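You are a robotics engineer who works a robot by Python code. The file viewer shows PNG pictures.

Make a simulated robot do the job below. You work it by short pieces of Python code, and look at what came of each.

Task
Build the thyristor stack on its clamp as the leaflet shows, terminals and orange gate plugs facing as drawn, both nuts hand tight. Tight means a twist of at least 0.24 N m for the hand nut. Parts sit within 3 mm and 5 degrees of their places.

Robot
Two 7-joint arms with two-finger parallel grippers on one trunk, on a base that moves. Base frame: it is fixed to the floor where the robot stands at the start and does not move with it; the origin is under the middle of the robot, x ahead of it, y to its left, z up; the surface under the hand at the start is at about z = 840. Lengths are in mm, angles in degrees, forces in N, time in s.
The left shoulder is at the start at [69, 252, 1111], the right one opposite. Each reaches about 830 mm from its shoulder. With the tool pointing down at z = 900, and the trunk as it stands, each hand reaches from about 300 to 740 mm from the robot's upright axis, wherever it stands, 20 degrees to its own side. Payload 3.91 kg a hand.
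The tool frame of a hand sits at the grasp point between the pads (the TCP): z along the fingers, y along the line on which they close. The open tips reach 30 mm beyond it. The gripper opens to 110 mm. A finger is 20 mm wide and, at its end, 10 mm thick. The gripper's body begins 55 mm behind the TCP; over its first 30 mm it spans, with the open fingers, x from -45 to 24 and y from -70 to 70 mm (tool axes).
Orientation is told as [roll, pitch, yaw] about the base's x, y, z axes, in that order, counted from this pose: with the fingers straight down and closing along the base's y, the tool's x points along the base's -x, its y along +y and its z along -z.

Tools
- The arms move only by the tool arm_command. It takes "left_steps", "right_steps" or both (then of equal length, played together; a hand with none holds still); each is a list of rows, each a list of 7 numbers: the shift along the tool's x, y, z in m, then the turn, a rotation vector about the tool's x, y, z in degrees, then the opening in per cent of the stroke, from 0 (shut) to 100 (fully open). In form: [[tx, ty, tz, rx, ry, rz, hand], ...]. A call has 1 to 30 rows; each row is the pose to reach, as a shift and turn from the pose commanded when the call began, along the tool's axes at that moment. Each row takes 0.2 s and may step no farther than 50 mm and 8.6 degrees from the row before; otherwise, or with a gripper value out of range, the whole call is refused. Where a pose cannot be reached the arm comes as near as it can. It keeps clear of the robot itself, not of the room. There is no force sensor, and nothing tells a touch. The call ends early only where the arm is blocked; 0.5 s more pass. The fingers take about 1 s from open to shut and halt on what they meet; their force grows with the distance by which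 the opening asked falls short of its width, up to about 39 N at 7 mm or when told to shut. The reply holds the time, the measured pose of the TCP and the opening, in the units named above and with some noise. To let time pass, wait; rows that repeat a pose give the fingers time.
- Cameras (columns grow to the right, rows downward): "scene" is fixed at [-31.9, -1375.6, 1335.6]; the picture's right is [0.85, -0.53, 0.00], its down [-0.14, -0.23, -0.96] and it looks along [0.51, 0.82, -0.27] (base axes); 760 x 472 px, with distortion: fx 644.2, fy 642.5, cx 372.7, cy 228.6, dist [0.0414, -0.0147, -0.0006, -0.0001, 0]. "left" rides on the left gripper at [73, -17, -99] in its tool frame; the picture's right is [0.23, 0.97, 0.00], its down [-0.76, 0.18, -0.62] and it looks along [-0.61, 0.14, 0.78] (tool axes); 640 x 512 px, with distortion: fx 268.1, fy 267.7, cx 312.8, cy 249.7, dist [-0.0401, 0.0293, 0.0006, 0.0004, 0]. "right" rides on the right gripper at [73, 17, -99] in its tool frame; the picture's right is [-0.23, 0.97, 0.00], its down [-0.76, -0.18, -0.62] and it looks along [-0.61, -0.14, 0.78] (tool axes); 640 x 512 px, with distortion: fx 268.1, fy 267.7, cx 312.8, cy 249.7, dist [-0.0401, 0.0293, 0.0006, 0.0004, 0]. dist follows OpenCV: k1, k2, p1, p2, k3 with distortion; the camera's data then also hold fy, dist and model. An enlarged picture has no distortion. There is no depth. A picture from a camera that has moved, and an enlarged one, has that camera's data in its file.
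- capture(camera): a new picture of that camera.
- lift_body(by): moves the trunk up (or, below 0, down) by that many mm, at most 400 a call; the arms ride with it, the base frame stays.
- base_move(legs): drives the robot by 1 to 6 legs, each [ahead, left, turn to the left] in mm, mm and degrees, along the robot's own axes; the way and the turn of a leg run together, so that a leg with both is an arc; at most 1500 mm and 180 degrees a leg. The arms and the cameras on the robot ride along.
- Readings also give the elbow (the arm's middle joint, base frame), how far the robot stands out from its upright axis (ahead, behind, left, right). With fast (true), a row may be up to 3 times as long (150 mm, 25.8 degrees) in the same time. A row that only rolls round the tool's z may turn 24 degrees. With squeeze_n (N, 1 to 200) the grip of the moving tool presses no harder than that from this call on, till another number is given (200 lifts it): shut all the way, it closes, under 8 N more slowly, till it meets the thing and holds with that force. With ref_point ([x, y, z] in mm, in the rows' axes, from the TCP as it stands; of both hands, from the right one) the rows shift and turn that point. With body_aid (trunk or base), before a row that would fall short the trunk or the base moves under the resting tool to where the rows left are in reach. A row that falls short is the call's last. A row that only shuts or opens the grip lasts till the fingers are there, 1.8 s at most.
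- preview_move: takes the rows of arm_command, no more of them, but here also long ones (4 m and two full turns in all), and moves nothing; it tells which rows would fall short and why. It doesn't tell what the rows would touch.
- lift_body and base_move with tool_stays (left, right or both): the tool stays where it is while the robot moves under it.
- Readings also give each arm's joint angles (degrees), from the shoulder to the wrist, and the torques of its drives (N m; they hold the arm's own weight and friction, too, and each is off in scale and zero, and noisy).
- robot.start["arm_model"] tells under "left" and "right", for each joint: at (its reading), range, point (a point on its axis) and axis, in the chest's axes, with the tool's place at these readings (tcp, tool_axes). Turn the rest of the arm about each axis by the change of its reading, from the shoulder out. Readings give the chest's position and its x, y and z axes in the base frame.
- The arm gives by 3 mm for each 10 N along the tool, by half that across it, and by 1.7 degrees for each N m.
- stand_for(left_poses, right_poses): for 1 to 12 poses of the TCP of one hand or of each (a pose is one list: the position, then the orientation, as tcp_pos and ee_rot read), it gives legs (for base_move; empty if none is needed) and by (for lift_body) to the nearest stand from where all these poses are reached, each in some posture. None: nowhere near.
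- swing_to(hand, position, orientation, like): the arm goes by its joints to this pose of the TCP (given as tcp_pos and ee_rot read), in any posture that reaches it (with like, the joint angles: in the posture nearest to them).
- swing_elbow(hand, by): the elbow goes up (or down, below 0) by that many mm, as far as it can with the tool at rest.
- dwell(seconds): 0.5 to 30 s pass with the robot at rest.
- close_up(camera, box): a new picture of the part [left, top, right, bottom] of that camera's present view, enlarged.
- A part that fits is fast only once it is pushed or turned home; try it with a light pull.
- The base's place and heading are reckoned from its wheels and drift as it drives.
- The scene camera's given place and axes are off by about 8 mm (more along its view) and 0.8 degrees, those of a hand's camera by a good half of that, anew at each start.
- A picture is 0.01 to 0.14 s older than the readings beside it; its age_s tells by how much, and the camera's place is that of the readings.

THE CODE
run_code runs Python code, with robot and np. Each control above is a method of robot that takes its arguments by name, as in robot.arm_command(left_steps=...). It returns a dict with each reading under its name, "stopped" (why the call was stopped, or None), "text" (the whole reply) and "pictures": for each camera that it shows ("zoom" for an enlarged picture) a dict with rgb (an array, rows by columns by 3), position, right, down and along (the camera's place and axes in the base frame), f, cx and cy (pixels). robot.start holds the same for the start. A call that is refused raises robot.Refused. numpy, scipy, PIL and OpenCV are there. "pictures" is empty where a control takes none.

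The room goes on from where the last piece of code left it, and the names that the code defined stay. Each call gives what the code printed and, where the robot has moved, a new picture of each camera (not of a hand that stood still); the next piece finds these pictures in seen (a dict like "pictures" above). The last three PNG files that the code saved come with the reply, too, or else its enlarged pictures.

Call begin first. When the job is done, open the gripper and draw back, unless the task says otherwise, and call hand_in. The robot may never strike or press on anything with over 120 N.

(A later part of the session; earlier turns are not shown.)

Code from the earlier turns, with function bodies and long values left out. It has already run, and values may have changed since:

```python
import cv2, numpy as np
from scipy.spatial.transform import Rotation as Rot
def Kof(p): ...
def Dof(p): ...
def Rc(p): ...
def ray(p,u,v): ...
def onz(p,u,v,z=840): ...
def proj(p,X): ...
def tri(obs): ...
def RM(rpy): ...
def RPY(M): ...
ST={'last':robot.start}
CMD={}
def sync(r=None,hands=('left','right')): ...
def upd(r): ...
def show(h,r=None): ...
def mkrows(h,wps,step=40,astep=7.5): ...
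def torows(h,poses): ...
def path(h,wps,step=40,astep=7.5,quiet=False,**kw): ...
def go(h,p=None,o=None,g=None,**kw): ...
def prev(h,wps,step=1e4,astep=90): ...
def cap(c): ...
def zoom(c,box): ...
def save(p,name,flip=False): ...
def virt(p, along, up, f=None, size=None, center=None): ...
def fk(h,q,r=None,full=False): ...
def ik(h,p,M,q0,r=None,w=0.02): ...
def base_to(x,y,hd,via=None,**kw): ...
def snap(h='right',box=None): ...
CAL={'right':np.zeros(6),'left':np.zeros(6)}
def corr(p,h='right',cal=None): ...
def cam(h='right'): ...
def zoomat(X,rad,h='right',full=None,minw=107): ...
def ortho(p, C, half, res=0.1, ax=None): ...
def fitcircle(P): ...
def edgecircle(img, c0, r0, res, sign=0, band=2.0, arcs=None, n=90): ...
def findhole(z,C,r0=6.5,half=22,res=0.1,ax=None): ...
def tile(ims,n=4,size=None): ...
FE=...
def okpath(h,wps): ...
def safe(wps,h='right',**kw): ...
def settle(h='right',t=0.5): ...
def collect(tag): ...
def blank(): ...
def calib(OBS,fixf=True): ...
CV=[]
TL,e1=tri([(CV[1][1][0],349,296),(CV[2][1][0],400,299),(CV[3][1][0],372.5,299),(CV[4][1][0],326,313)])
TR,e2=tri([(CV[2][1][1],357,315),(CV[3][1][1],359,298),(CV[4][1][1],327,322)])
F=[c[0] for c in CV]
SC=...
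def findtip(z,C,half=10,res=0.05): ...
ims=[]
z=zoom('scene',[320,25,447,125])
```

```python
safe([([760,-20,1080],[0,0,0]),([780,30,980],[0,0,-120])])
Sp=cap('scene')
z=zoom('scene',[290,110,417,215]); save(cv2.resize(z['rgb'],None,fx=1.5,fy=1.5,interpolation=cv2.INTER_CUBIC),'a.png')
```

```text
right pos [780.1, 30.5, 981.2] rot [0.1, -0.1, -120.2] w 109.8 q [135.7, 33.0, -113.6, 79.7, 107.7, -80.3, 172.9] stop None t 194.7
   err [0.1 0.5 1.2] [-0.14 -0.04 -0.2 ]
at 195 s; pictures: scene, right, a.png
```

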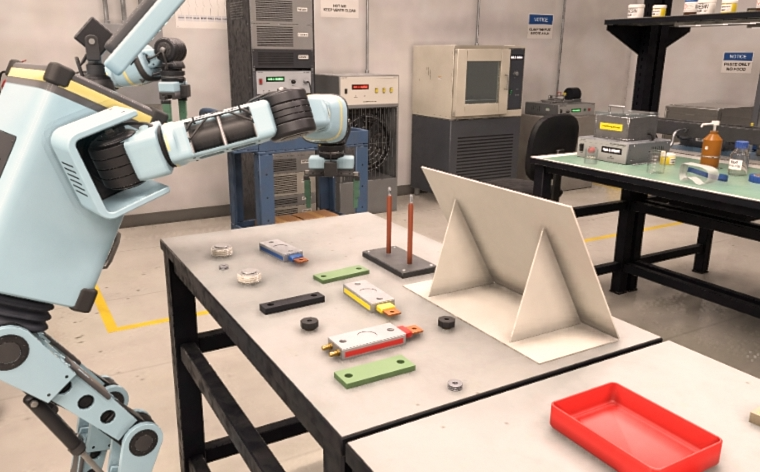

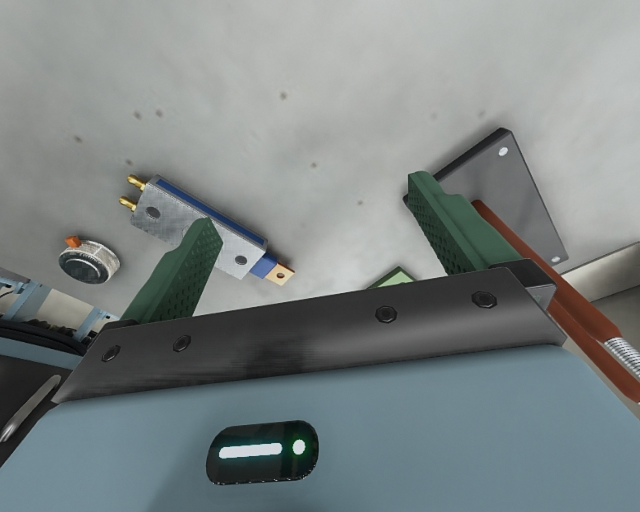

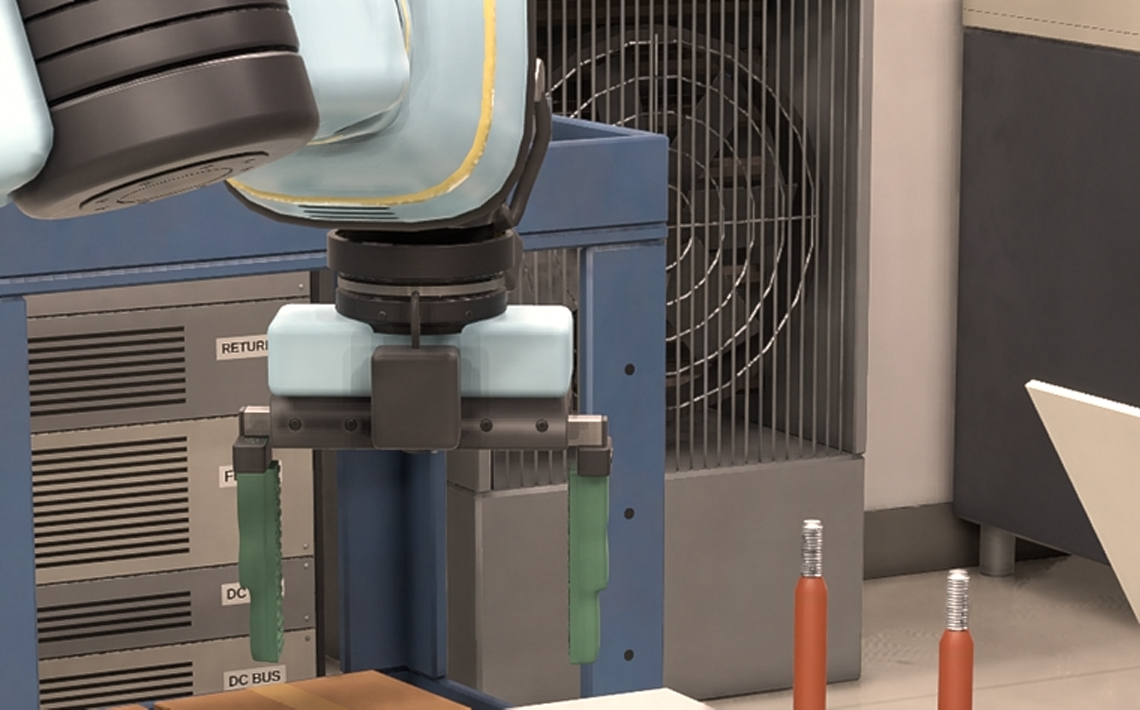

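```python
def tipto(tip,M): return np.array(tip,float)-M[:,2]*30
def chk(p,M,q0=None,lab=''):
    q,e=ik('right',np.array(p,float),M,np.array(q0 if q0 is not None else [125,45,-90,80,95,-90,-50.])); pts=fk('right',q,full=True)[2]
    print(lab,np.round(q),round(e,1),'elbow',np.round(pts[3]),'wrist',np.round(pts[5])); return q
u=(FE['G2']-FE['G1']);u[2]=0;u/=np.linalg.norm(u); yawG=np.degrees(np.arctan2(u[1],u[0])); print(yawG)
Mp=RM([0,48,yawG+180]); tip=FE['G1']+u*25; tip[2]=848.3
chk(tipto(tip,Mp),Mp,lab='pick'); chk(tipto(tip,Mp)+[0,0,80],Mp,lab='above')
Mq=RM([0,48,90])
for z in (1045,950,860): chk(tipto([864.5,-141,z],Mq),Mq,lab='place%d'%z)
safe([([740,0,1020],[0,0,0])])
print(okpath('right',[([700,-100,1020],[0,20,90]),([660,-175,960],Mp),(tipto(tip,Mp),None)]))
print(okpath('right',[([780,-100,1080],[0,20,90]),(tipto([864.5,-141,1045],Mq),Mq),(tipto([864.5,-141,860],Mq),Mq)]))
blank()
```

```text
5.343682042853765
pick [  2.  99. -11. 135.   9. -46. -84.] 0.0 elbow [ 373. -408. 1163.] wrist [ 517. -192.  996.]
above [ 32. 106. -28. 140.  28. -45. -93.] 0.0 elbow [ 345. -407. 1216.] wrist [ 517. -192. 1076.]
place1045 [ 134.   19. -122.   46.   78. -108.  -63.] 0.0 elbow [ 589. -116. 1213.] wrist [ 864.   22. 1192.]
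place950 [ 124.   20. -118.   47.   73. -104.  -57.] 0.0 elbow [ 598. -120. 1159.] wrist [ 864.   22. 1097.]
place860 [ 112.   18. -110.   40.   64.  -99.  -56.] 0.0 elbow [ 597. -106. 1094.] wrist [ 865.   22. 1007.]
right pos [740.6, 0.0, 1021.0] rot [0.2, -0.1, -0.1] w 109.8 q [137.6, 42.5, -104.8, 91.8, 104.5, -88.5, 58.0] stop None t 198.4
   err [0.6 0.  1. ] [ 0.2 -0.1 -0.1]
PREVIEW: right hand would fall short: row 8, 9 (row 8: joint 1, 7 at its end (1 is at the shoulder); short by 2.0 mm and 42.0 degrees; another posture of the arm reaches the last pose; with body_aid the robot looks for a place from which the rows are in reach)
False
True
at 198 s; pictures: scene, right, z.png
```

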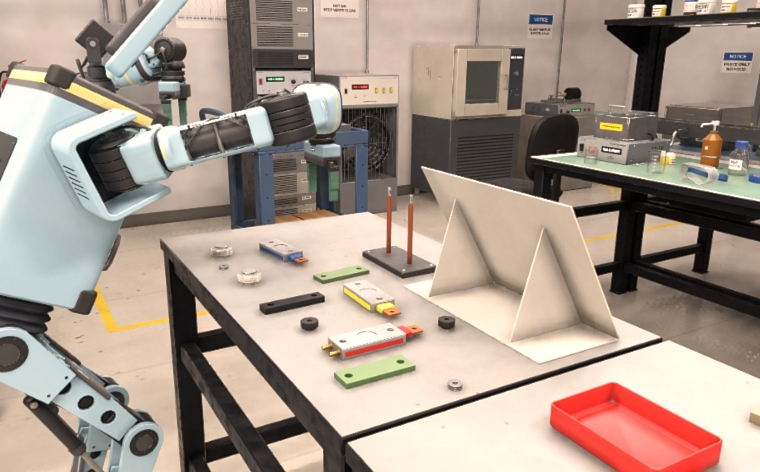

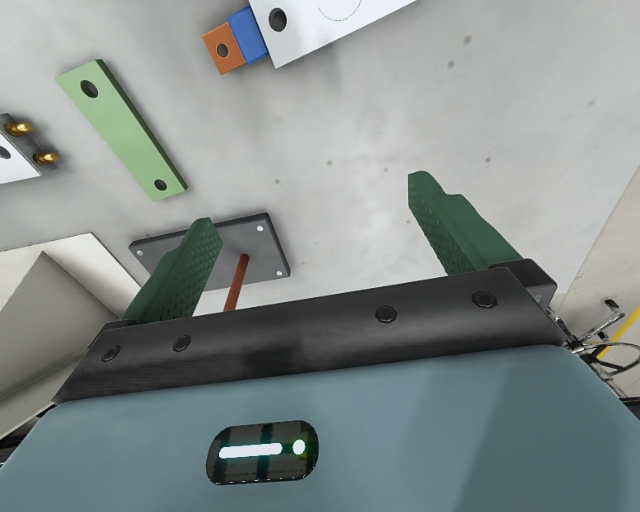

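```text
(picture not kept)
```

```python
def meas(h='right',n=2):
    P=[];Q=[]
    for i in range(n):
        r=upd(robot.dwell(seconds=0.5)); P.append(r[h+'_tcp_pos']); Q.append(RM(r[h+'_ee_rot']))
    return np.mean(P,0),Rot.from_matrix(Q).mean().as_matrix()
def rerr(M,Md): return np.degrees(Rot.from_matrix(M@Md.T).as_rotvec())
def fine(p,o=None,h='right',tol=0.4,it=4,quiet=False):
    p=np.array(p,float); Md=CMD[h][1] if o is None else (np.array(o) if np.ndim(o)==2 else RM(o))
    for i in range(it):
        pm,Mm=meas(h); e=pm-p; er=rerr(Mm,Md)
        if np.abs(e).max()<tol and np.abs(er).max()<0.25: break
        if np.linalg.norm(e)>8 or np.abs(er).max()>3: print('fine: big error',e,er); break
        go(h,CMD[h][0]-e,Rot.from_rotvec(-np.radians(er)*0.8).as_matrix()@CMD[h][1],quiet=True)
    else:
        pm,Mm=meas(h); e=pm-p; er=rerr(Mm,Md)
    if not quiet: print('fine',i,'at',pm,'err',e,er,'cmd-off',CMD[h][0]-pm)
    return pm,Mm
def grip(g,h='right',**kw):
    r=go(h,None,None,g,quiet=True,**kw); r=settle(h); print('grip',r[h+'_grip_width'],r[h+'_tcp_pos']); return r[h+'_grip_width']
def rel(d,h='right',**kw): return go(h,CMD[h][0]+np.array(d,float),None,**kw)
def holes(A,B,z=None,half=14,r0=6.75):
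    f=cam(); out=[]; ims=[]
    for X in (A,B):
        X=np.array(X,float); zz=zoomat(X,18,full=f)
        if zz is None: out.append(None); continue
        d=findhole(zz,X,r0=r0,half=half); out.append(d['P']); ims.append(d['vis']); print('  hole',d['P'],'r %.2f sd %.2f fr %.2f sc %.0f'%(d['r'],d['sd'],d['fr'],d['score']))
    return out,ims
Gc=(FE['G1']+FE['G2'])/2
safe([([Gc[0],Gc[1],960],[0,0,yawG],64),([Gc[0],Gc[1],910],None)])
fine([Gc[0],Gc[1],910],[0,0,yawG])
hh,ims=holes(FE['G1'],FE['G2']); save(tile(ims),'a.png')
print([settle()['right_tcp_pos'] for i in range(4)])
```

```text
right pos [700.8, -175.9, 910.1] rot [-0.2, -0.2, 5.3] w 70.8 q [128.2, 69.9, -109.7, 103.5, 91.4, -80.1, 38.3] stop None t 200.4
   err [-1.17 -1.26  0.1 ] [-0.18 -0.22 -0.04]
fine 3 at [ 700.3 -173.   910.1] err [-1.67  1.64  0.1 ] [-0.18 -0.22  0.06] cmd-off [ 1.64  0.23 -1.3 ]
  hole [ 653.82 -180.65  847.37] r 6.75 sd 0.04 fr 1.00 sc 68
  hole [ 749.46 -171.63  847.56] r 6.72 sd 0.06 fr 0.97 sc 102
[[700.3, -173.0, 910.1], [700.3, -173.0, 910.1], [700.3, -173.0, 910.1], [700.3, -173.0, 910.1]]
at 209 s; pictures: scene, right, a.png
```

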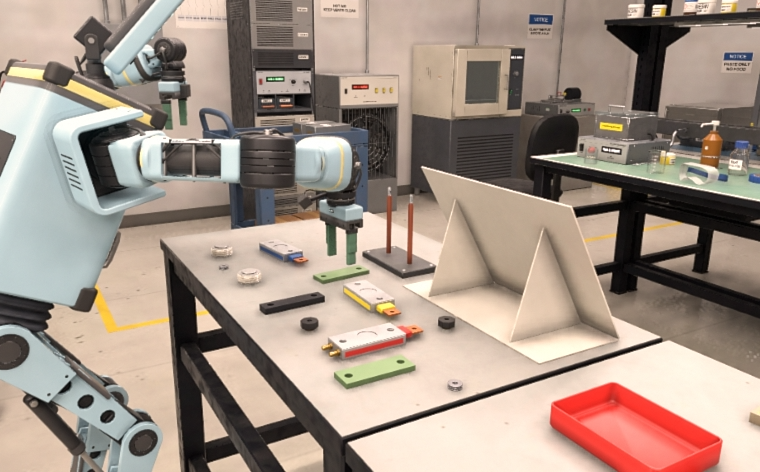

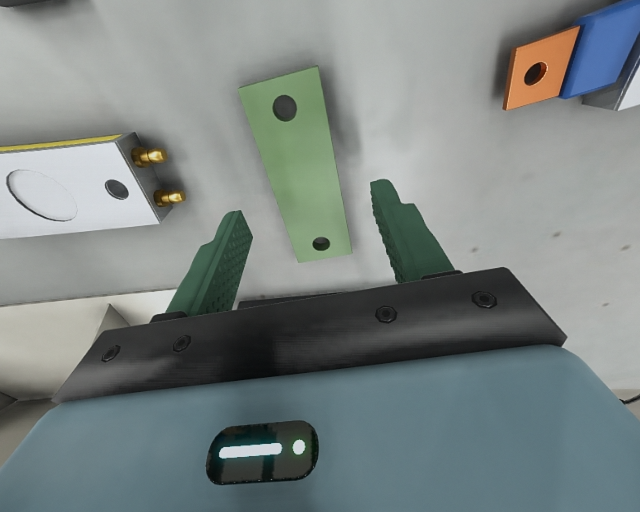

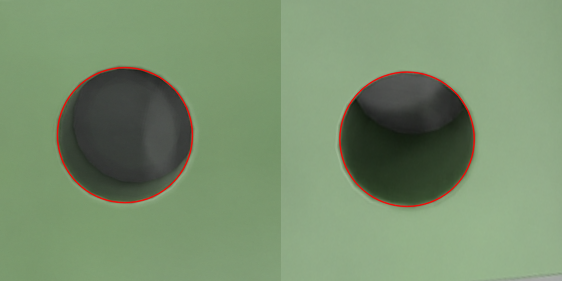

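```python
def probe():
    r=settle(); f=cam(); o=[]
    for X in (FE['G1'],FE['G2']):
        o.append(findhole(zoomat(X,18,full=f),X,r0=6.75,half=12)['P'])
    pm=np.array(r['right_tcp_pos']); sp=np.linalg.norm(o[0]-o[1])
    # apparent shift of the near hole = error of the reading
    print('cmd',CMD['right'][0],'meas-cmd',pm-CMD['right'][0],'rot',rerr(RM(r['right_ee_rot']),CMD['right'][1]),'hole1',(o[0]-FE['G1'])[:2],'hole2',(o[1]-FE['G2'])[:2],'sp %.2f'%sp, 'base',r['robot x, y, heading'],'chest',r['chest position'])
probe()
for d in [(0,0,0),(1,0,0),(1,0,0),(1,0,0),(-1,0,0),(-1,0,0),(0,1,0),(0,1,0),(0,-1,0),(0,-1,0),(0,0,1),(0,0,1),(0,0,-1),(0,0,-1),(0,0,-5),(0,0,-5)]:
    rel(d,quiet=True); probe()
blank()
```

```text
cmd [ 701.94 -172.77  908.8 ] meas-cmd [-1.64 -0.23  1.3 ] rot [-0.11 -0.13  0.16] hole1 [-0.55 -1.51] hole2 [-0.13 -1.39] sp 96.08 base [152.5, 145.5, 10.8] chest [200.0, 151.4, 1143.6]
cmd [ 701.94 -172.77  908.8 ] meas-cmd [-1.64 -0.23  1.3 ] rot [-0.11 -0.13  0.16] hole1 [-0.56 -1.49] hole2 [-0.12 -1.38] sp 96.09 base [152.5, 145.5, 10.8] chest [200.0, 151.4, 1143.6]
cmd [ 702.94 -172.77  908.8 ] meas-cmd [-2.64 -0.23  1.3 ] rot [-0.11 -0.13  0.16] hole1 [-0.54 -1.48] hole2 [-0.12 -1.38] sp 96.08 base [152.5, 145.5, 10.8] chest [200.0, 151.4, 1143.6]
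cmd [ 703.94 -172.77  908.8 ] meas-cmd [-1.54 -1.43  0.9 ] rot [-0.21 -0.14  0.16] hole1 [-0.89 -1.16] hole2 [-0.98 -0.97] sp 95.58 base [152.5, 145.5, 10.8] chest [200.0, 151.4, 1143.6]
cmd [ 704.94 -172.77  908.8 ] meas-cmd [-0.54 -0.43 -0.1 ] rot [-0.21 -0.14  0.16] hole1 [-0.58 -1.08] hole2 [-0.41 -0.93] sp 95.83 base [152.5, 145.5, 10.8] chest [200.0, 151.4, 1143.6]
cmd [ 703.94 -172.77  908.8 ] meas-cmd [-1.34 -1.23 -1.3 ] rot [-0.21 -0.14  0.16] hole1 [-0.71 -0.16] hole2 [-0.76 -0.13] sp 95.60 base [152.5, 145.5, 10.8] chest [200.0, 151.4, 1143.6]
cmd [ 702.94 -172.77  908.8 ] meas-cmd [-1.34  0.17 -0.4 ] rot [-0.2  -0.24  0.06] hole1 [-1.51 -0.35] hole2 [-1.1  -0.33] sp 96.06 base [152.5, 145.5, 10.8] chest [200.0, 151.4, 1143.6]
cmd [ 702.94 -171.77  908.8 ] meas-cmd [-1.34 -0.93 -0.4 ] rot [-0.2  -0.24  0.06] hole1 [-1.52 -0.34] hole2 [-1.09 -0.32] sp 96.08 base [152.5, 145.5, 10.8] chest [200.0, 151.4, 1143.6]
cmd [ 702.94 -170.77  908.8 ] meas-cmd [-1.74  0.67  0.4 ] rot [-0.2  -0.24  0.06] hole1 [-0.4  -0.67] hole2 [-0.41 -0.62] sp 95.65 base [152.5, 145.5, 10.8] chest [200.0, 151.4, 1143.6]
cmd [ 702.94 -171.77  908.8 ] meas-cmd [-0.74 -0.33 -0.6 ] rot [-0.2  -0.24  0.06] hole1 [-0.01 -1.96] hole2 [-0.15 -1.89] sp 95.52 base [152.5, 145.5, 10.8] chest [200.0, 151.4, 1143.6]
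cmd [ 702.94 -172.77  908.8 ] meas-cmd [-1.54 -1.23  0.9 ] rot [-0.2  -0.24  0.06] hole1 [ 0.99 -0.75] hole2 [ 0.42 -0.78] sp 95.08 base [152.5, 145.5, 10.8] chest [200.0, 151.4, 1143.6]
cmd [ 702.94 -172.77  909.8 ] meas-cmd [-0.14 -1.33  0.6 ] rot [-0.01 -0.12  0.06] hole1 [-0.56  1.02] hole2 [-0.76  1.12] sp 95.46 base [152.5, 145.5, 10.8] chest [200.0, 151.4, 1143.6]
cmd [ 702.94 -172.77  910.8 ] meas-cmd [-2.34 -0.13  0.3 ] rot [-0.01 -0.12  0.06] hole1 [ 0.17 -0.76] hole2 [-0.3  -0.82] sp 95.17 base [152.5, 145.5, 10.8] chest [200.0, 151.4, 1143.6]
cmd [ 702.94 -172.77  909.8 ] meas-cmd [-2.34 -0.13  1.2 ] rot [-0.01 -0.12  0.06] hole1 [ 0.2  -0.75] hole2 [-0.25 -0.81] sp 95.19 base [152.5, 145.5, 10.8] chest [200.0, 151.4, 1143.6]
cmd [ 702.94 -172.77  908.8 ] meas-cmd [-0.94 -0.53  1.  ] rot [-0.01 -0.12  0.06] hole1 [-0.86 -0.57] hole2 [-1.16 -0.44] sp 95.37 base [152.5, 145.5, 10.8] chest [200.0, 151.4, 1143.6]
cmd [ 702.94 -172.77  903.8 ] meas-cmd [ 0.26 -0.83 -0.2 ] rot [-0.01 -0.12  0.06] hole1 [ 0.93 -0.52] hole2 [ 0.67 -0.51] sp 95.40 base [152.5, 145.5, 10.8] chest [200.0, 151.4, 1143.6]
cmd [ 702.94 -172.77  898.8 ] meas-cmd [ 0.16  0.57 -0.3 ] rot [-0.01 -0.12  0.06] hole1 [ 1.49 -1.22] hole2 [ 1.24 -0.96] sp 95.43 base [152.5, 145.5, 10.8] chest [200.0, 151.4, 1143.6]
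at 226 s; pictures: scene, right, z.png
```

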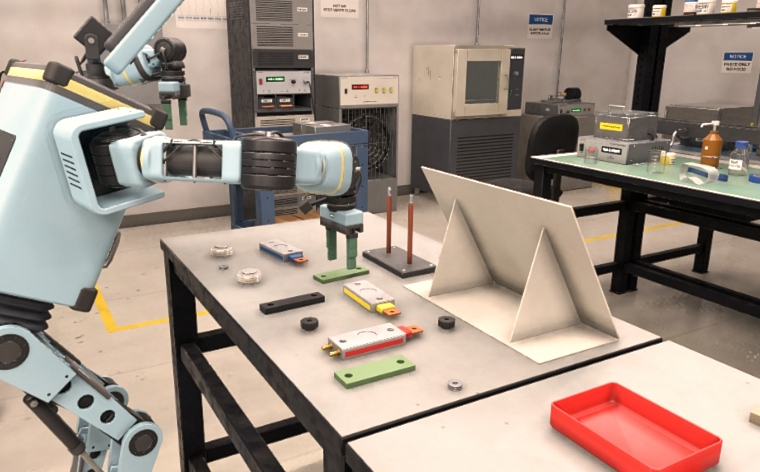

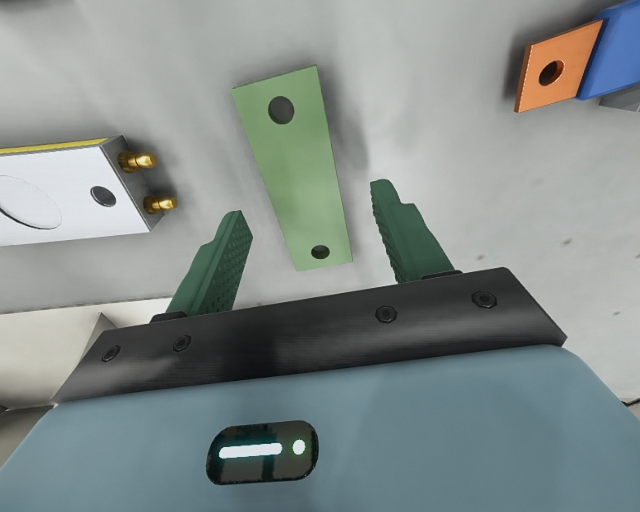

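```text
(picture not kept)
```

```python
def probe2():
    r=settle(); f=cam(); Rcam=Rc(f); o=[]
    for X in (FE['G1'],FE['G2']):
        z=zoomat(X,18,full=f); o.append((findhole(z,X,r0=6.75,half=12)['P']-z['position'])@Rc(z))
    # use commanded orientation
    Mc=CMD['right'][1]; Rct=RM(r['right_ee_rot']).T@Rcam
    d=[Mc@RCT@x for x in o]; d=[x/-x[2] for x in d]; hgt=96/np.linalg.norm(d[0]-d[1]); camp=np.array([*FE['G1'][:2],847.5])-d[0]*hgt
    tcp=camp-Mc@TCT
    print('cmd',CMD['right'][0],'true-cmd',tcp-CMD['right'][0],'meas-true',np.array(r['right_tcp_pos'])-tcp,'campos-meas',RM(r['right_ee_rot']).T@(f['position']-np.array(r['right_tcp_pos'])))
r=settle(); f=cam(); RCT=RM(r['right_ee_rot']).T@Rc(f); TCT=RM(r['right_ee_rot']).T@(f['position']-np.array(r['right_tcp_pos'])); print(TCT,RCT)
probe2()
for d in [(0.5,0,0),(0.5,0,0),(1,0,0),(1,0,0),(-1,0,0),(-1,0,0),(-1,0,0),(0,1,0),(0,1,0),(0,-1,0),(0,-1,0),(0,0,1),(0,0,1),(0,0,-1),(0,0,-1),(0,0,10),(0,0,-10)]:
    rel(d,quiet=True); probe2()
blank()
```

```text
[  71.36   18.76 -100.07] [[-0.22 -0.77 -0.6 ]
 [ 0.97 -0.17 -0.14]
 [ 0.   -0.62  0.79]]
cmd [ 702.94 -172.77  898.8 ] true-cmd [-1.39  1.84  0.69] meas-true [ 1.44 -1.27 -0.99] campos-meas [  71.36   18.76 -100.07]
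cmd [ 703.44 -172.77  898.8 ] true-cmd [-1.01  1.35  0.63] meas-true [ 1.86 -0.88  0.67] campos-meas [ 72.42  19.26 -97.88]
cmd [ 703.94 -172.77  898.8 ] true-cmd [-2.    0.49  0.64] meas-true [ 0.95 -1.82 -0.74] campos-meas [ 72.67  19.68 -99.58]
cmd [ 704.94 -172.77  898.8 ] true-cmd [-1.8   1.29  0.7 ] meas-true [ 1.46 -3.22 -1.2 ] campos-meas [  73.63   21.38 -100.08]
cmd [ 705.94 -172.77  898.8 ] true-cmd [-1.98  1.36  0.73] meas-true [ 1.73 -1.99 -0.63] campos-meas [ 73.17  20.83 -99.98]
cmd [ 704.94 -172.77  898.8 ] true-cmd [-1.89  1.79  0.76] meas-true [ 0.94 -2.02  0.04] campos-meas [ 72.76  19.89 -99.48]
cmd [ 703.94 -172.77  898.8 ] true-cmd [-2.25  1.38  0.82] meas-true [ 1.3  -2.31 -0.12] campos-meas [ 72.67  20.79 -99.78]
cmd [ 702.94 -172.77  898.8 ] true-cmd [-2.12  1.84  0.8 ] meas-true [ 1.18 -1.77 -0.5 ] campos-meas [ 72.09  19.53 -98.97]
cmd [ 702.94 -171.77  898.8 ] true-cmd [-1.63  1.71  0.82] meas-true [-0.21 -1.84 -0.62] campos-meas [  70.84   21.02 -100.67]
cmd [ 702.94 -170.77  898.8 ] true-cmd [-1.33  1.37  0.2 ] meas-true [ 1.49 -2.6  -0.  ] campos-meas [ 71.63  21.3  -99.47]
cmd [ 702.94 -171.77  898.8 ] true-cmd [-1.85  1.47  0.36] meas-true [ 2.41 -1.7  -0.76] campos-meas [ 74.29  19.64 -98.88]
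cmd [ 702.94 -172.77  898.8 ] true-cmd [-1.13  0.35  0.27] meas-true [ 1.48 -1.98 -0.17] campos-meas [ 73.86  20.   -98.68]
cmd [ 702.94 -172.77  899.8 ] true-cmd [-1.13  0.35  0.37] meas-true [ 0.78 -2.38  0.03] campos-meas [ 72.3   20.56 -97.87]
cmd [ 702.94 -172.77  900.8 ] true-cmd [-1.51  1.72  1.49] meas-true [ 1.57 -0.85 -0.49] campos-meas [ 72.92  18.1  -98.87]
cmd [ 702.94 -172.77  899.8 ] true-cmd [-0.13  2.12  1.31] meas-true [ 1.29 -2.75 -1.31] campos-meas [ 71.59  20.59 -99.87]
cmd [ 702.94 -172.77  898.8 ] true-cmd [-1.    2.61  2.4 ] meas-true [ 1.96 -1.84 -1.1 ] campos-meas [  73.5    19.56 -100.08]
cmd [ 702.94 -172.77  908.8 ] true-cmd [-1.51  2.04  2.12] meas-true [ 1.17 -0.87  0.18] campos-meas [ 72.49  19.57 -98.37]
cmd [ 702.94 -172.77  898.8 ] true-cmd [-1.65  2.01  2.28] meas-true [ 1.8  -1.64  0.62] campos-meas [ 72.92  19.31 -97.68]
at 244 s; pictures: scene, z.png
```

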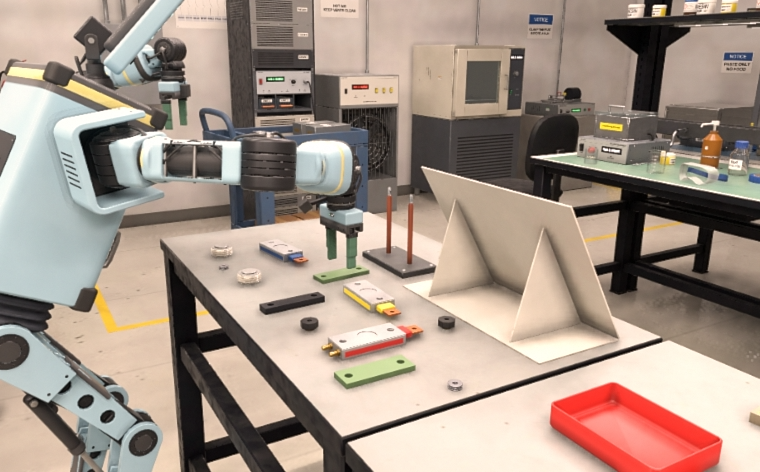

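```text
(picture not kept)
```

```python
def camheight():
    r=settle(); f=cam(); o=[]
    for X in (FE['G1'],FE['G2']):
        z=zoomat(X,18,full=f); d=findhole(z,X,r0=6.75,half=12); o.append(d['P'])
    h=(f['position'][2]-847.5)*96/np.linalg.norm(o[0]-o[1])
    print('cmd z %.1f meas z %.1f campos z %.1f  height over plate top %.2f  (h+847.5-cmd %.2f)'%(CMD['right'][0][2],r['right_tcp_pos'][2],f['position'][2],h,h+847.5-CMD['right'][0][2]), r['right_joint torques'])
    return h
go('right',[CMD['right'][0][0],CMD['right'][0][1]-2,876],None,quiet=True)
h0=camheight()-876
for z in np.arange(874,864,-1.0):
    rel([0,0,z-CMD['right'][0][2]],quiet=True); h=camheight()
    if h-z-h0>2.2: break
rel([0,0,6],quiet=True); camheight()
blank()
```

```text
cmd z 876.0 meas z 879.0 campos z 978.0  height over plate top 131.47  (h+847.5-cmd 102.97) [14.92, -2.1, 10.88, -0.24, 0.01, -0.05, 0.12]
cmd z 874.0 meas z 876.5 campos z 976.4  height over plate top 128.87  (h+847.5-cmd 102.37) [14.46, -1.4, 10.59, -0.35, -0.07, 0.0, 0.07]
cmd z 873.0 meas z 874.7 campos z 973.1  height over plate top 126.73  (h+847.5-cmd 101.23) [14.94, -1.72, 10.88, -0.12, 0.03, -0.03, 0.16]
cmd z 872.0 meas z 874.7 campos z 972.2  height over plate top 126.72  (h+847.5-cmd 102.22) [14.52, -1.03, 11.04, 0.05, 0.0, 0.0, 0.14]
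cmd z 871.0 meas z 871.3 campos z 971.1  height over plate top 125.00  (h+847.5-cmd 101.50) [14.65, -1.64, 10.67, -0.25, 0.05, -0.02, 0.15]
cmd z 870.0 meas z 869.8 campos z 970.4  height over plate top 123.52  (h+847.5-cmd 101.02) [14.91, -0.65, 10.92, -0.35, -0.02, 0.08, 0.1]
cmd z 869.0 meas z 870.5 campos z 969.5  height over plate top 122.86  (h+847.5-cmd 101.36) [14.82, -1.11, 10.56, 0.0, 0.05, 0.02, 0.17]
cmd z 868.0 meas z 869.7 campos z 969.9  height over plate top 122.68  (h+847.5-cmd 102.18) [13.73, -1.19, 9.91, 0.01, 0.05, 0.11, 0.11]
cmd z 867.0 meas z 869.7 campos z 969.8  height over plate top 122.61  (h+847.5-cmd 103.11) [13.17, -1.6, 9.18, 0.28, 0.02, 0.17, 0.19]
cmd z 866.0 meas z 869.7 campos z 969.8  height over plate top 122.64  (h+847.5-cmd 104.14) [11.62, -1.61, 8.41, 0.4, 0.04, 0.32, 0.22]
cmd z 865.0 meas z 869.7 campos z 969.8  height over plate top 122.59  (h+847.5-cmd 105.09) [11.93, -1.55, 8.43, -0.15, 0.04, 0.34, 0.12]
cmd z 871.0 meas z 872.0 campos z 971.4  height over plate top 124.80  (h+847.5-cmd 101.30) [14.82, -1.67, 10.71, -0.1, 0.0, -0.05, 0.11]
at 256 s; pictures: scene, right, z.png
```

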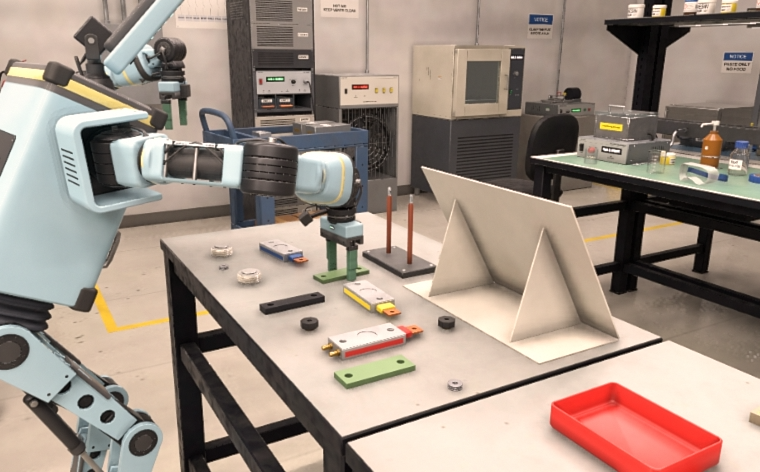

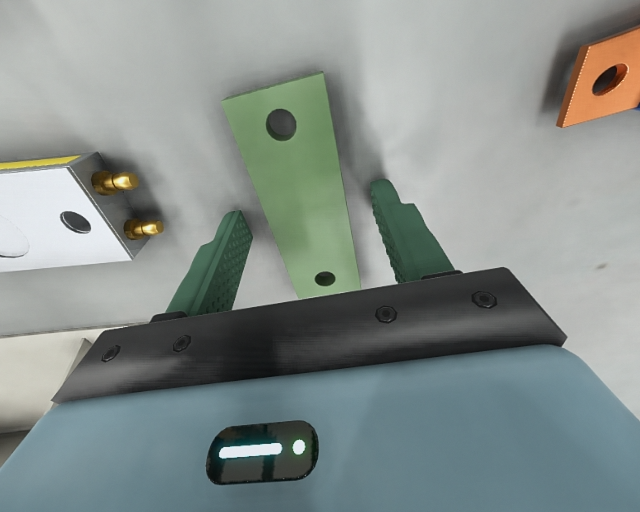

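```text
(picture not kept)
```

```python
_Rn=np.array([[-0.2273,0.9738,0],[-0.7614,-0.1777,-0.6234],[-0.6071,-0.1417,0.7819]]).T
U,_,Vt=np.linalg.svd(_Rn); _Rn=U@Vt
RCT=_Rn@Rot.from_rotvec(np.radians(CAL['right'][:3])).as_matrix(); TCT=np.array([72.8,19.9,-100.6])
def intool(p):
    q=dict(p); q['position']=TCT.copy(); q['right'],q['down'],q['along']=RCT.T; return q
def campose():
    f=cam(); M=Rc(f)@RCT.T; return f['position']-M@TCT,M
def tzoom(X,rad,minw=107):
    f=intool(cap('right')); X=np.array(X,float); c=(X-TCT)@RCT; uv=proj(f,X)[0]
    w=max(minw/2,rad*268/c[2]*np.linalg.norm(c)/c[2]*1.25); hh=w*0.8
    u0=np.clip(uv[0],w,640-w); v0=np.clip(uv[1],hh,512-hh)
    return intool(zoom('right',[max(0,u0-w),max(0,v0-hh),min(640,u0+w),min(512,v0+hh)]))
def tholes(A,B,n=(0,0,1),r0=6.75,half=14,quiet=False):
    n=np.array(n,float); e2=np.array([0,1,0.]); e1=np.cross(e2,n); ax=np.array([e2,-e1]).T; out=[];ims=[];rs=[]
    for X in (A,B):
        d=findhole(tzoom(X,16),np.array(X,float),r0=r0,half=half,ax=ax); out.append(d['P']); ims.append(d['vis']); rs.append(d['r'])
        if not quiet: print('  hole(tool)',d['P'],'r %.3f sd %.2f fr %.2f sc %.0f'%(d['r'],d['sd'],d['fr'],d['score']))
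    if not quiet: print('  spacing %.2f'%np.linalg.norm(out[0]-out[1]))
    return out,ims,rs
grip(0)
o,ims,_=tholes([48,0,24],[-48,0,24])
rel([0,0,30]); settle()
o,ims2,_=tholes([48,0,24],[-48,0,24]); save(tile(ims+ims2),'a.png')
```

```text
grip 43.1 [702.6, -175.0, 872.1]
  hole(tool) [48.08 -0.41 24.  ] r 6.723 sd 0.06 fr 1.00 sc 63
  hole(tool) [-47.43  -0.34  24.  ] r 6.683 sd 0.06 fr 0.94 sc 109
  spacing 95.51
right pos [704.8, -176.0, 903.0] rot [-0.1, -0.2, 5.3] w 33.3 q [124.5, 69.4, -106.1, 102.5, 90.3, -80.4, 38.1] stop None t 258.3
   err [ 1.86 -1.23  2.  ] [-0.01 -0.12  0.06]
  hole(tool) [51.94  2.44 24.  ] r 5.966 sd 0.36 fr 1.00 sc 48
  hole(tool) [-43.05   4.68  24.  ] r 6.558 sd 0.40 fr 1.00 sc 27
  spacing 95.01
at 259 s; pictures: scene, right, a.png
```

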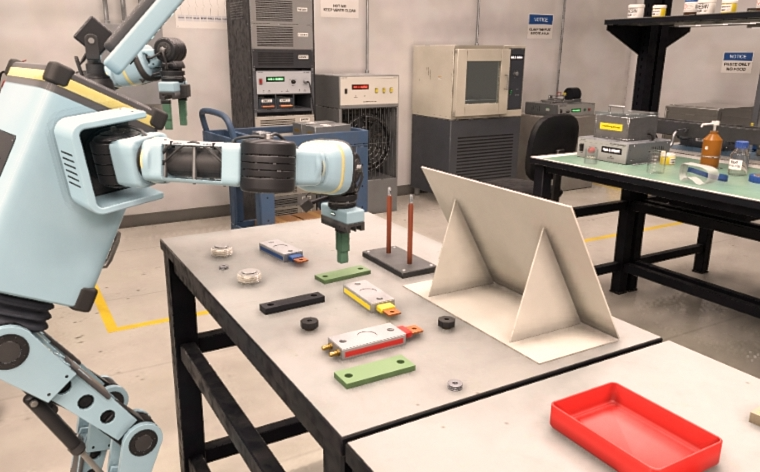

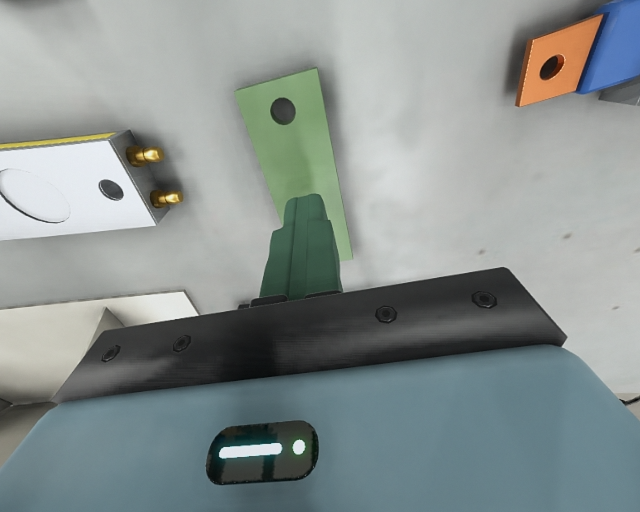

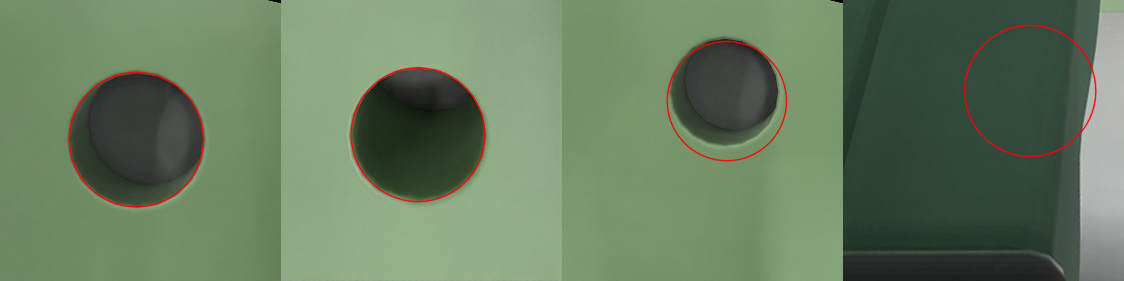

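```python
z1=zoom('right',[255,175,362,260])
grip(64)
z2=zoom('right',[170,190,277,275]); z3=zoom('right',[345,165,452,250])
hh,ims=holes(FE['G1'],FE['G2'])
z4=zoom('scene',[305,225,385,290])
save(tile([z1['rgb'],z2['rgb'],z3['rgb'],z4['rgb'][:,60:700]],2),'a.png')
```

```text
grip 70.6 [704.8, -175.0, 902.0]
  hole [ 657.44 -182.3   847.37] r 6.70 sd 0.04 fr 1.00 sc 70
  hole [ 752.37 -173.11  847.56] r 6.67 sd 0.06 fr 0.99 sc 104
at 261 s; pictures: scene, right, a.png
```

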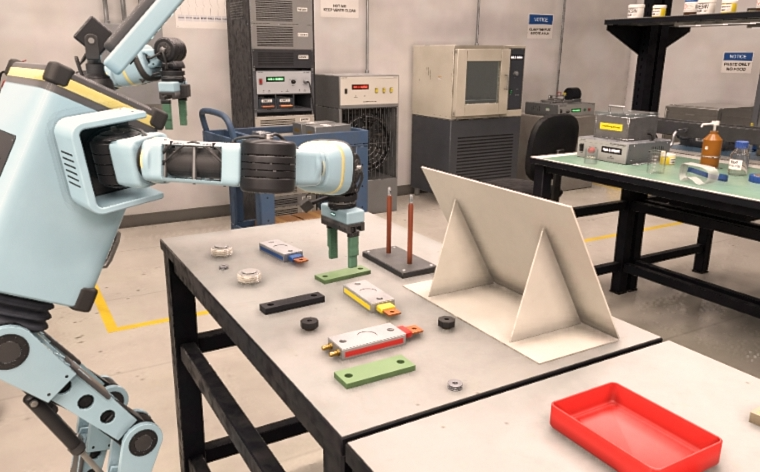

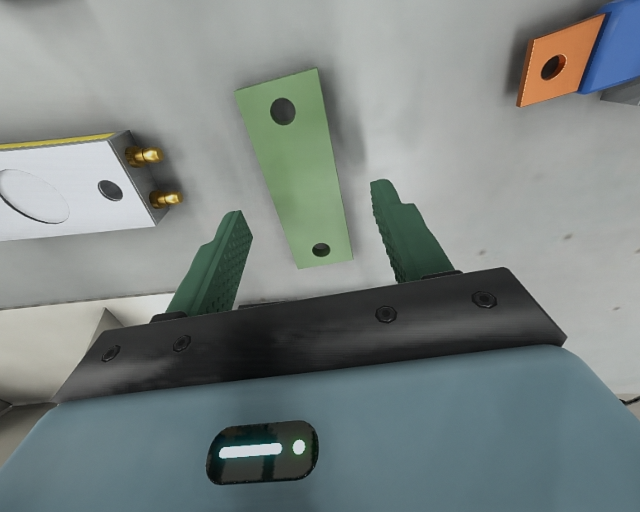

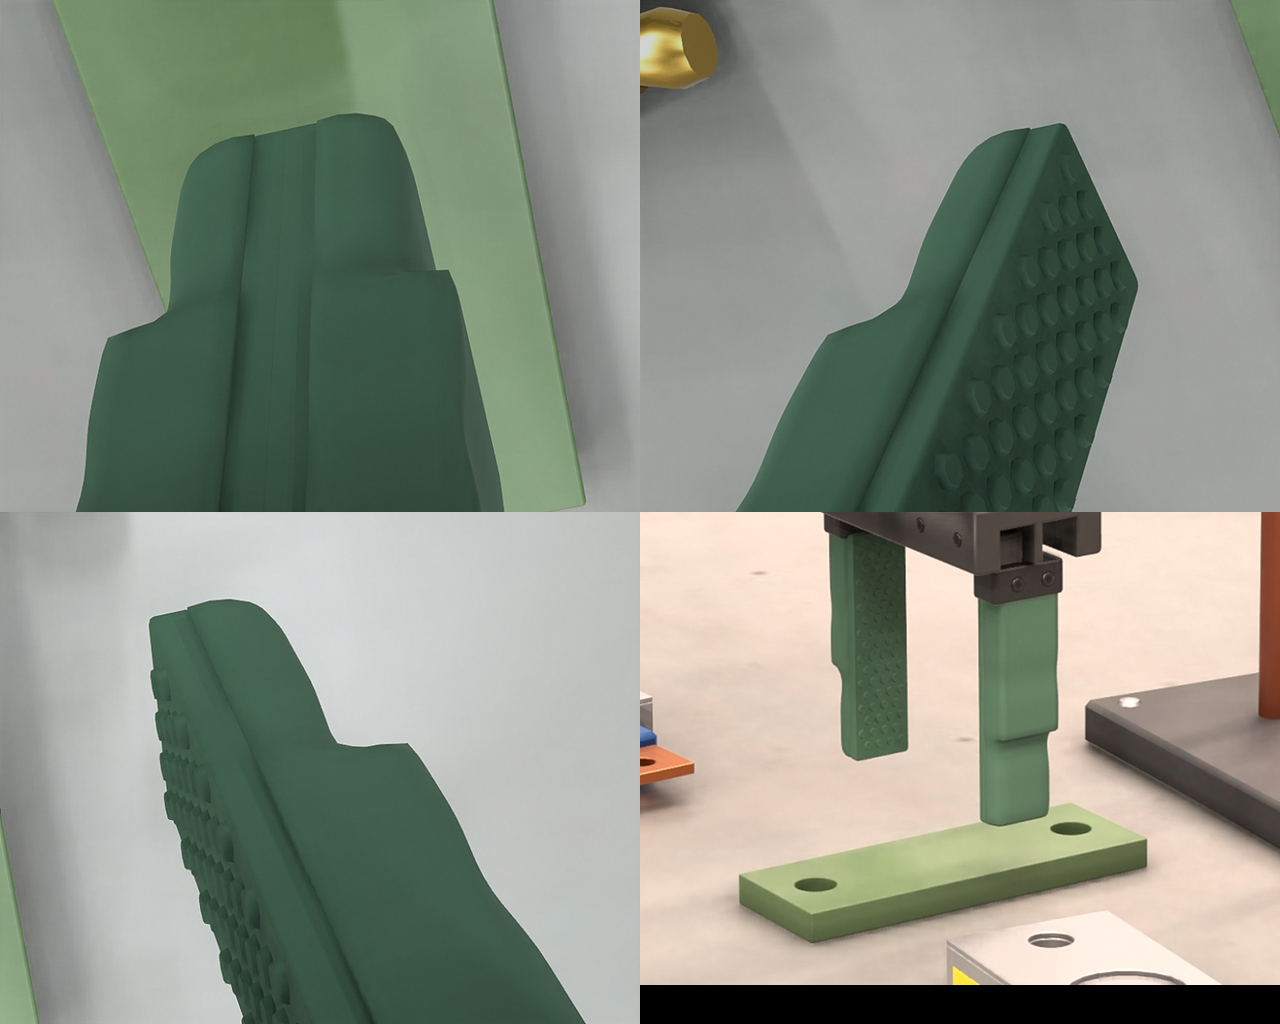

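```python
FE['G1'],FE['G2']=hh; Gc=(hh[0]+hh[1])/2
img,X=ortho(zoomat(Gc,70),Gc,(35,75),0.15); save(img,'b.png')
off=CMD['right'][0]-campose()[0]; print(off)
go('right',[Gc[0]+off[0]*0.5,Gc[1]+off[1]*0.5,880],None,quiet=True)
go('right',CMD['right'][0]*[1,1,0]+[0,0,869],None,quiet=True); camheight()
grip(0); print(settle()['right_grip_width'])
o,ims,_=tholes([48,0,22],[-48,0,22])
for i in range(2):
    rel([0,0,2.5],quiet=True); r=settle(); print(r['right_grip_width'],r['right_tcp_pos']); o,ims2,_=tholes([48,0,22],[-48,0,22])
z4=zoom('scene',[305,235,385,290]); save(z4,'a.png')
```

```text
[-1.69  0.83 -0.59]
cmd z 869.0 meas z 871.6 campos z 971.4  height over plate top 124.52  (h+847.5-cmd 103.02) [14.73, -1.0, 10.95, -0.02, 0.05, -0.01, 0.11]
grip 43.0 [703.0, -176.7, 871.7]
43.0
  hole(tool) [46.66 -0.24 22.  ] r 6.620 sd 0.05 fr 1.00 sc 62
  hole(tool) [-47.29   0.11  22.  ] r 6.565 sd 0.07 fr 0.96 sc 98
  spacing 93.95
43.0 [704.1, -177.4, 874.5]
  hole(tool) [46.65 -0.24 22.  ] r 6.616 sd 0.05 fr 1.00 sc 63
  hole(tool) [-47.28   0.1   22.  ] r 6.556 sd 0.08 fr 0.98 sc 118
  spacing 93.94
43.0 [703.5, -177.4, 876.4]
  hole(tool) [46.65 -0.24 22.  ] r 6.610 sd 0.05 fr 1.00 sc 70
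  hole(tool) [-47.3    0.11  22.  ] r 6.565 sd 0.06 fr 0.96 sc 107
  spacing 93.95
at 267 s; pictures: scene, right, b.png, a.png
```

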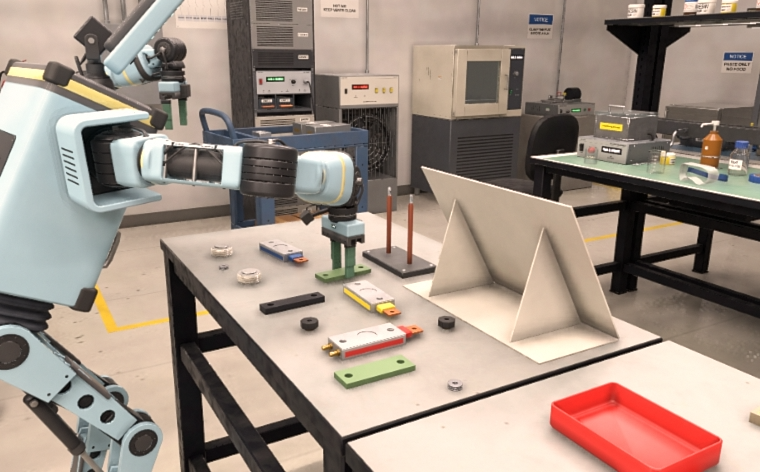

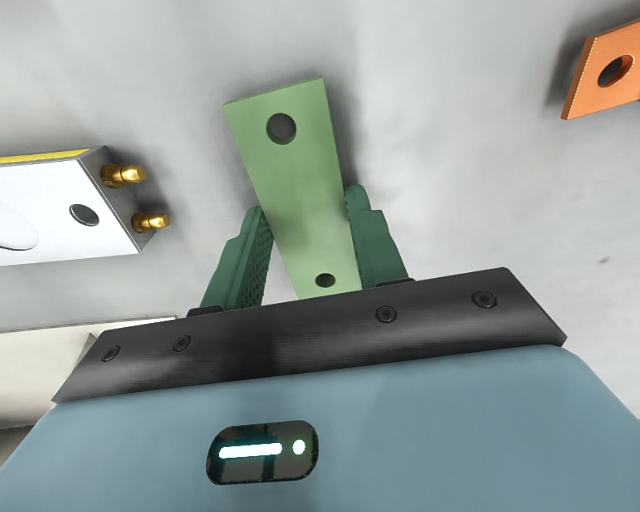

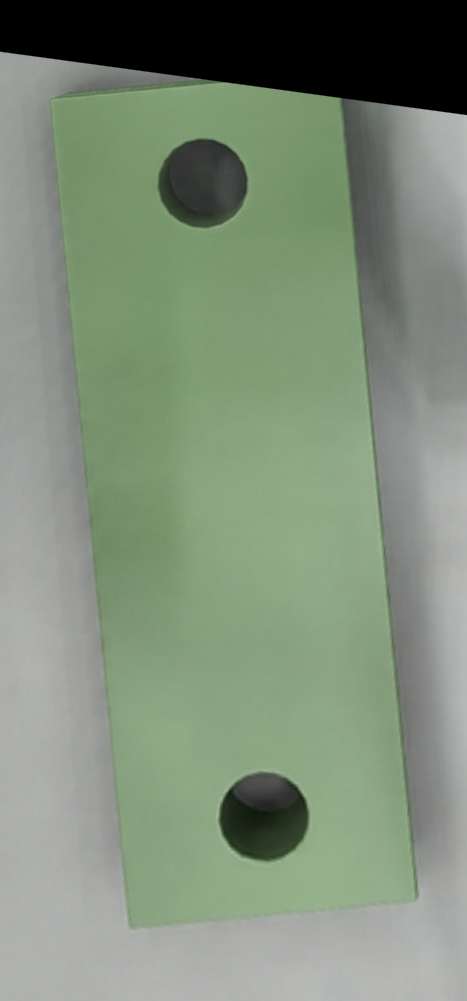

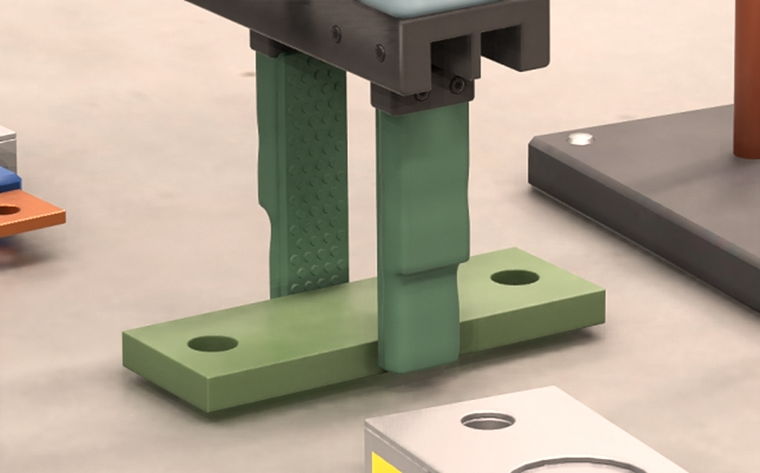

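```python
rel([0,0,-5],quiet=True); grip(55)
for i in range(4):
    h=camheight()
    if h<122.95: break
    rel([0,0,-min(2,h-122.65+0.3)],quiet=True)
grip(0)
o,ims,_=tholes([48,0,22],[-48,0,22])
rel([0,0,9],step=3,quiet=True); r=settle(); print(r['right_grip_width'],r['right_tcp_pos']); o,ims,_=tholes([48,0,22],[-48,0,22])
rel([0,30,0],quiet=True); r=settle(t=2); print(r['right_grip_width'],r['right_tcp_pos']); o,ims,_=tholes([48,0,22],[-48,0,22])
blank()
```

```text
grip 60.1 [702.6, -177.5, 870.6]
cmd z 869.0 meas z 870.7 campos z 970.0  height over plate top 123.11  (h+847.5-cmd 101.61) [14.7, -0.87, 10.69, 0.19, -0.05, 0.0, 0.1]
cmd z 868.2 meas z 870.2 campos z 969.9  height over plate top 122.63  (h+847.5-cmd 101.89) [15.04, -1.02, 10.5, 0.35, -0.02, -0.02, 0.19]
grip 42.9 [702.8, -178.0, 870.2]
  hole(tool) [46.89 -0.56 22.  ] r 6.723 sd 0.05 fr 1.00 sc 63
  hole(tool) [-48.58  -0.21  22.  ] r 6.688 sd 0.06 fr 0.93 sc 116
  spacing 95.47
42.9 [702.9, -178.2, 877.4]
  hole(tool) [46.91 -0.6  22.  ] r 6.705 sd 0.04 fr 0.91 sc 68
  hole(tool) [-48.56  -0.2   22.  ] r 6.681 sd 0.07 fr 0.97 sc 98
  spacing 95.47
42.9 [703.9, -148.9, 878.9]
  hole(tool) [46.92 -0.61 22.  ] r 6.738 sd 0.04 fr 0.92 sc 50
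  hole(tool) [-48.55  -0.21  22.  ] r 6.669 sd 0.07 fr 0.98 sc 86
  spacing 95.47
at 275 s; pictures: scene, right, z.png
```

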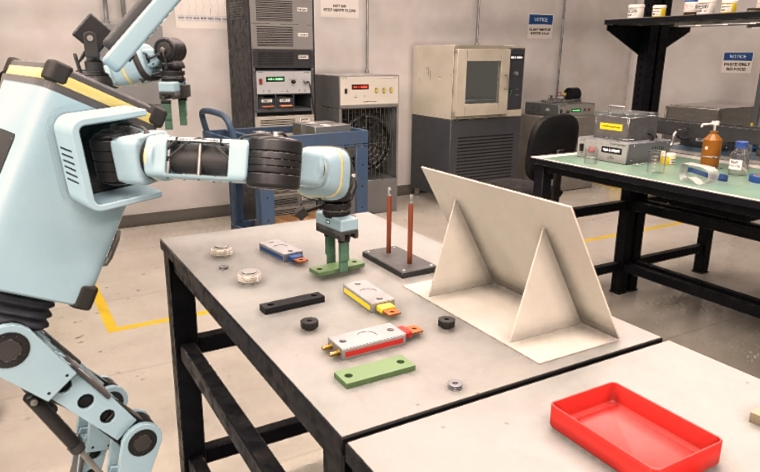

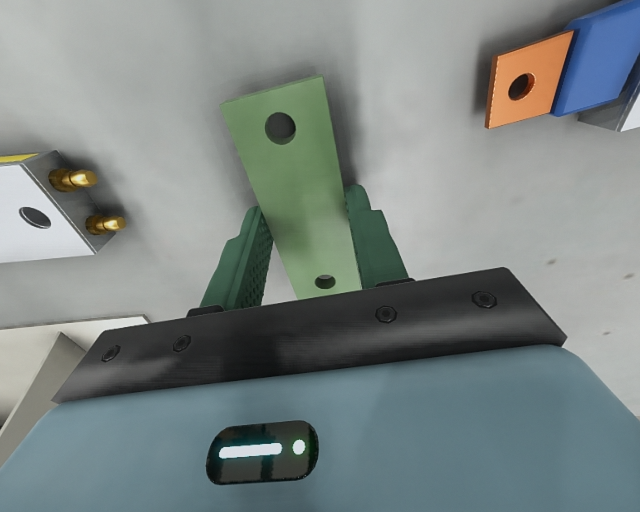

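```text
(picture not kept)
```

```python
safe([([720,-150,882],[0,0,45]),([742,-150,882],[0,0,90])],step=15,astep=6)
o,ims,_=tholes([48,0,22],[-48,0,22])
def lower_to(z,step=2,tol=0.5,maxover=2.5):
    # lower in small steps until the camera pose says the TCP is at z, or the command is maxover below it
    rel([0,0,z+3-CMD['right'][0][2]],step=8,quiet=True)
    for i in range(8):
        r=settle(); zt=(campose()[0][2]*2+r['right_tcp_pos'][2])/3
        if zt<z+tol or CMD['right'][0][2]<z-maxover+0.01: break
        rel([0,0,-min(max(zt-z,0.8),CMD['right'][0][2]-(z-maxover))],quiet=True)
    print('lowered: true %.1f cmd %.1f'%(zt,CMD['right'][0][2]),r['right_joint torques'])
    return zt
lower_to(870.2)
grip(64); rel([0,0,50],step=20); settle()
hh,ims=holes([742,-102,847.5],[742,-198,847.5]); blank()
```

```text
right pos [743.8, -149.9, 883.5] rot [-0.1, 0.0, 90.0] w 42.9 q [122.8, 60.8, -108.4, 92.9, 92.1, -76.5, -47.8] stop None t 278.9
   err [1.8 0.1 1.5] [-0.  -0.1  0. ]
  hole(tool) [46.88 -0.51 22.  ] r 6.681 sd 0.03 fr 0.90 sc 74
  hole(tool) [-48.53  -0.16  22.  ] r 6.718 sd 0.07 fr 0.96 sc 84
  spacing 95.41
lowered: true 869.9 cmd 869.2 [16.71, -0.69, 10.54, -0.55, 0.02, -0.04, 0.22]
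grip 70.1 [742.9, -150.7, 870.2]
right pos [742.4, -151.0, 921.0] rot [-0.2, -0.1, 89.9] w 70.1 q [125.4, 61.9, -105.3, 94.0, 93.4, -81.6, -47.8] stop None t 283.5
   err [ 0.4  -1.    1.83] [ 0.1 -0.2 -0.1]
  hole [ 743.07 -102.54  847.5 ] r 6.71 sd 0.05 fr 0.94 sc 95
  hole [ 743.06 -198.32  847.5 ] r 6.73 sd 0.06 fr 1.00 sc 70
at 284 s; pictures: scene, right, z.png
```

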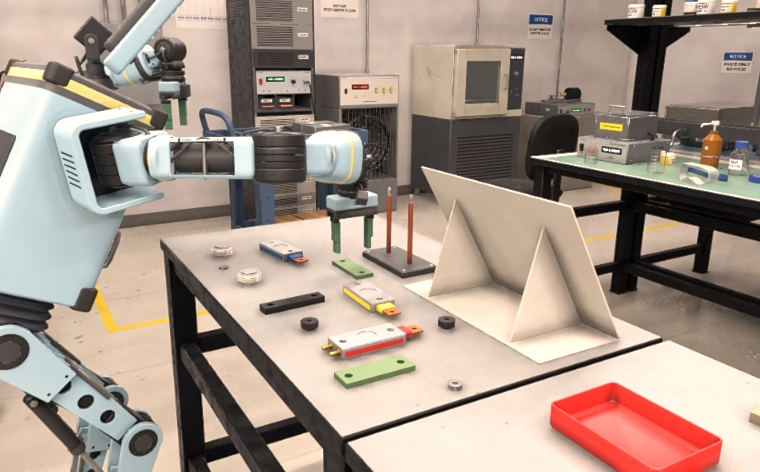

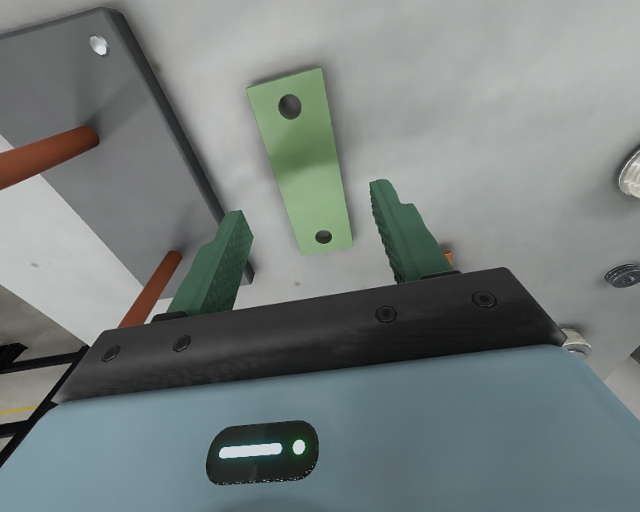

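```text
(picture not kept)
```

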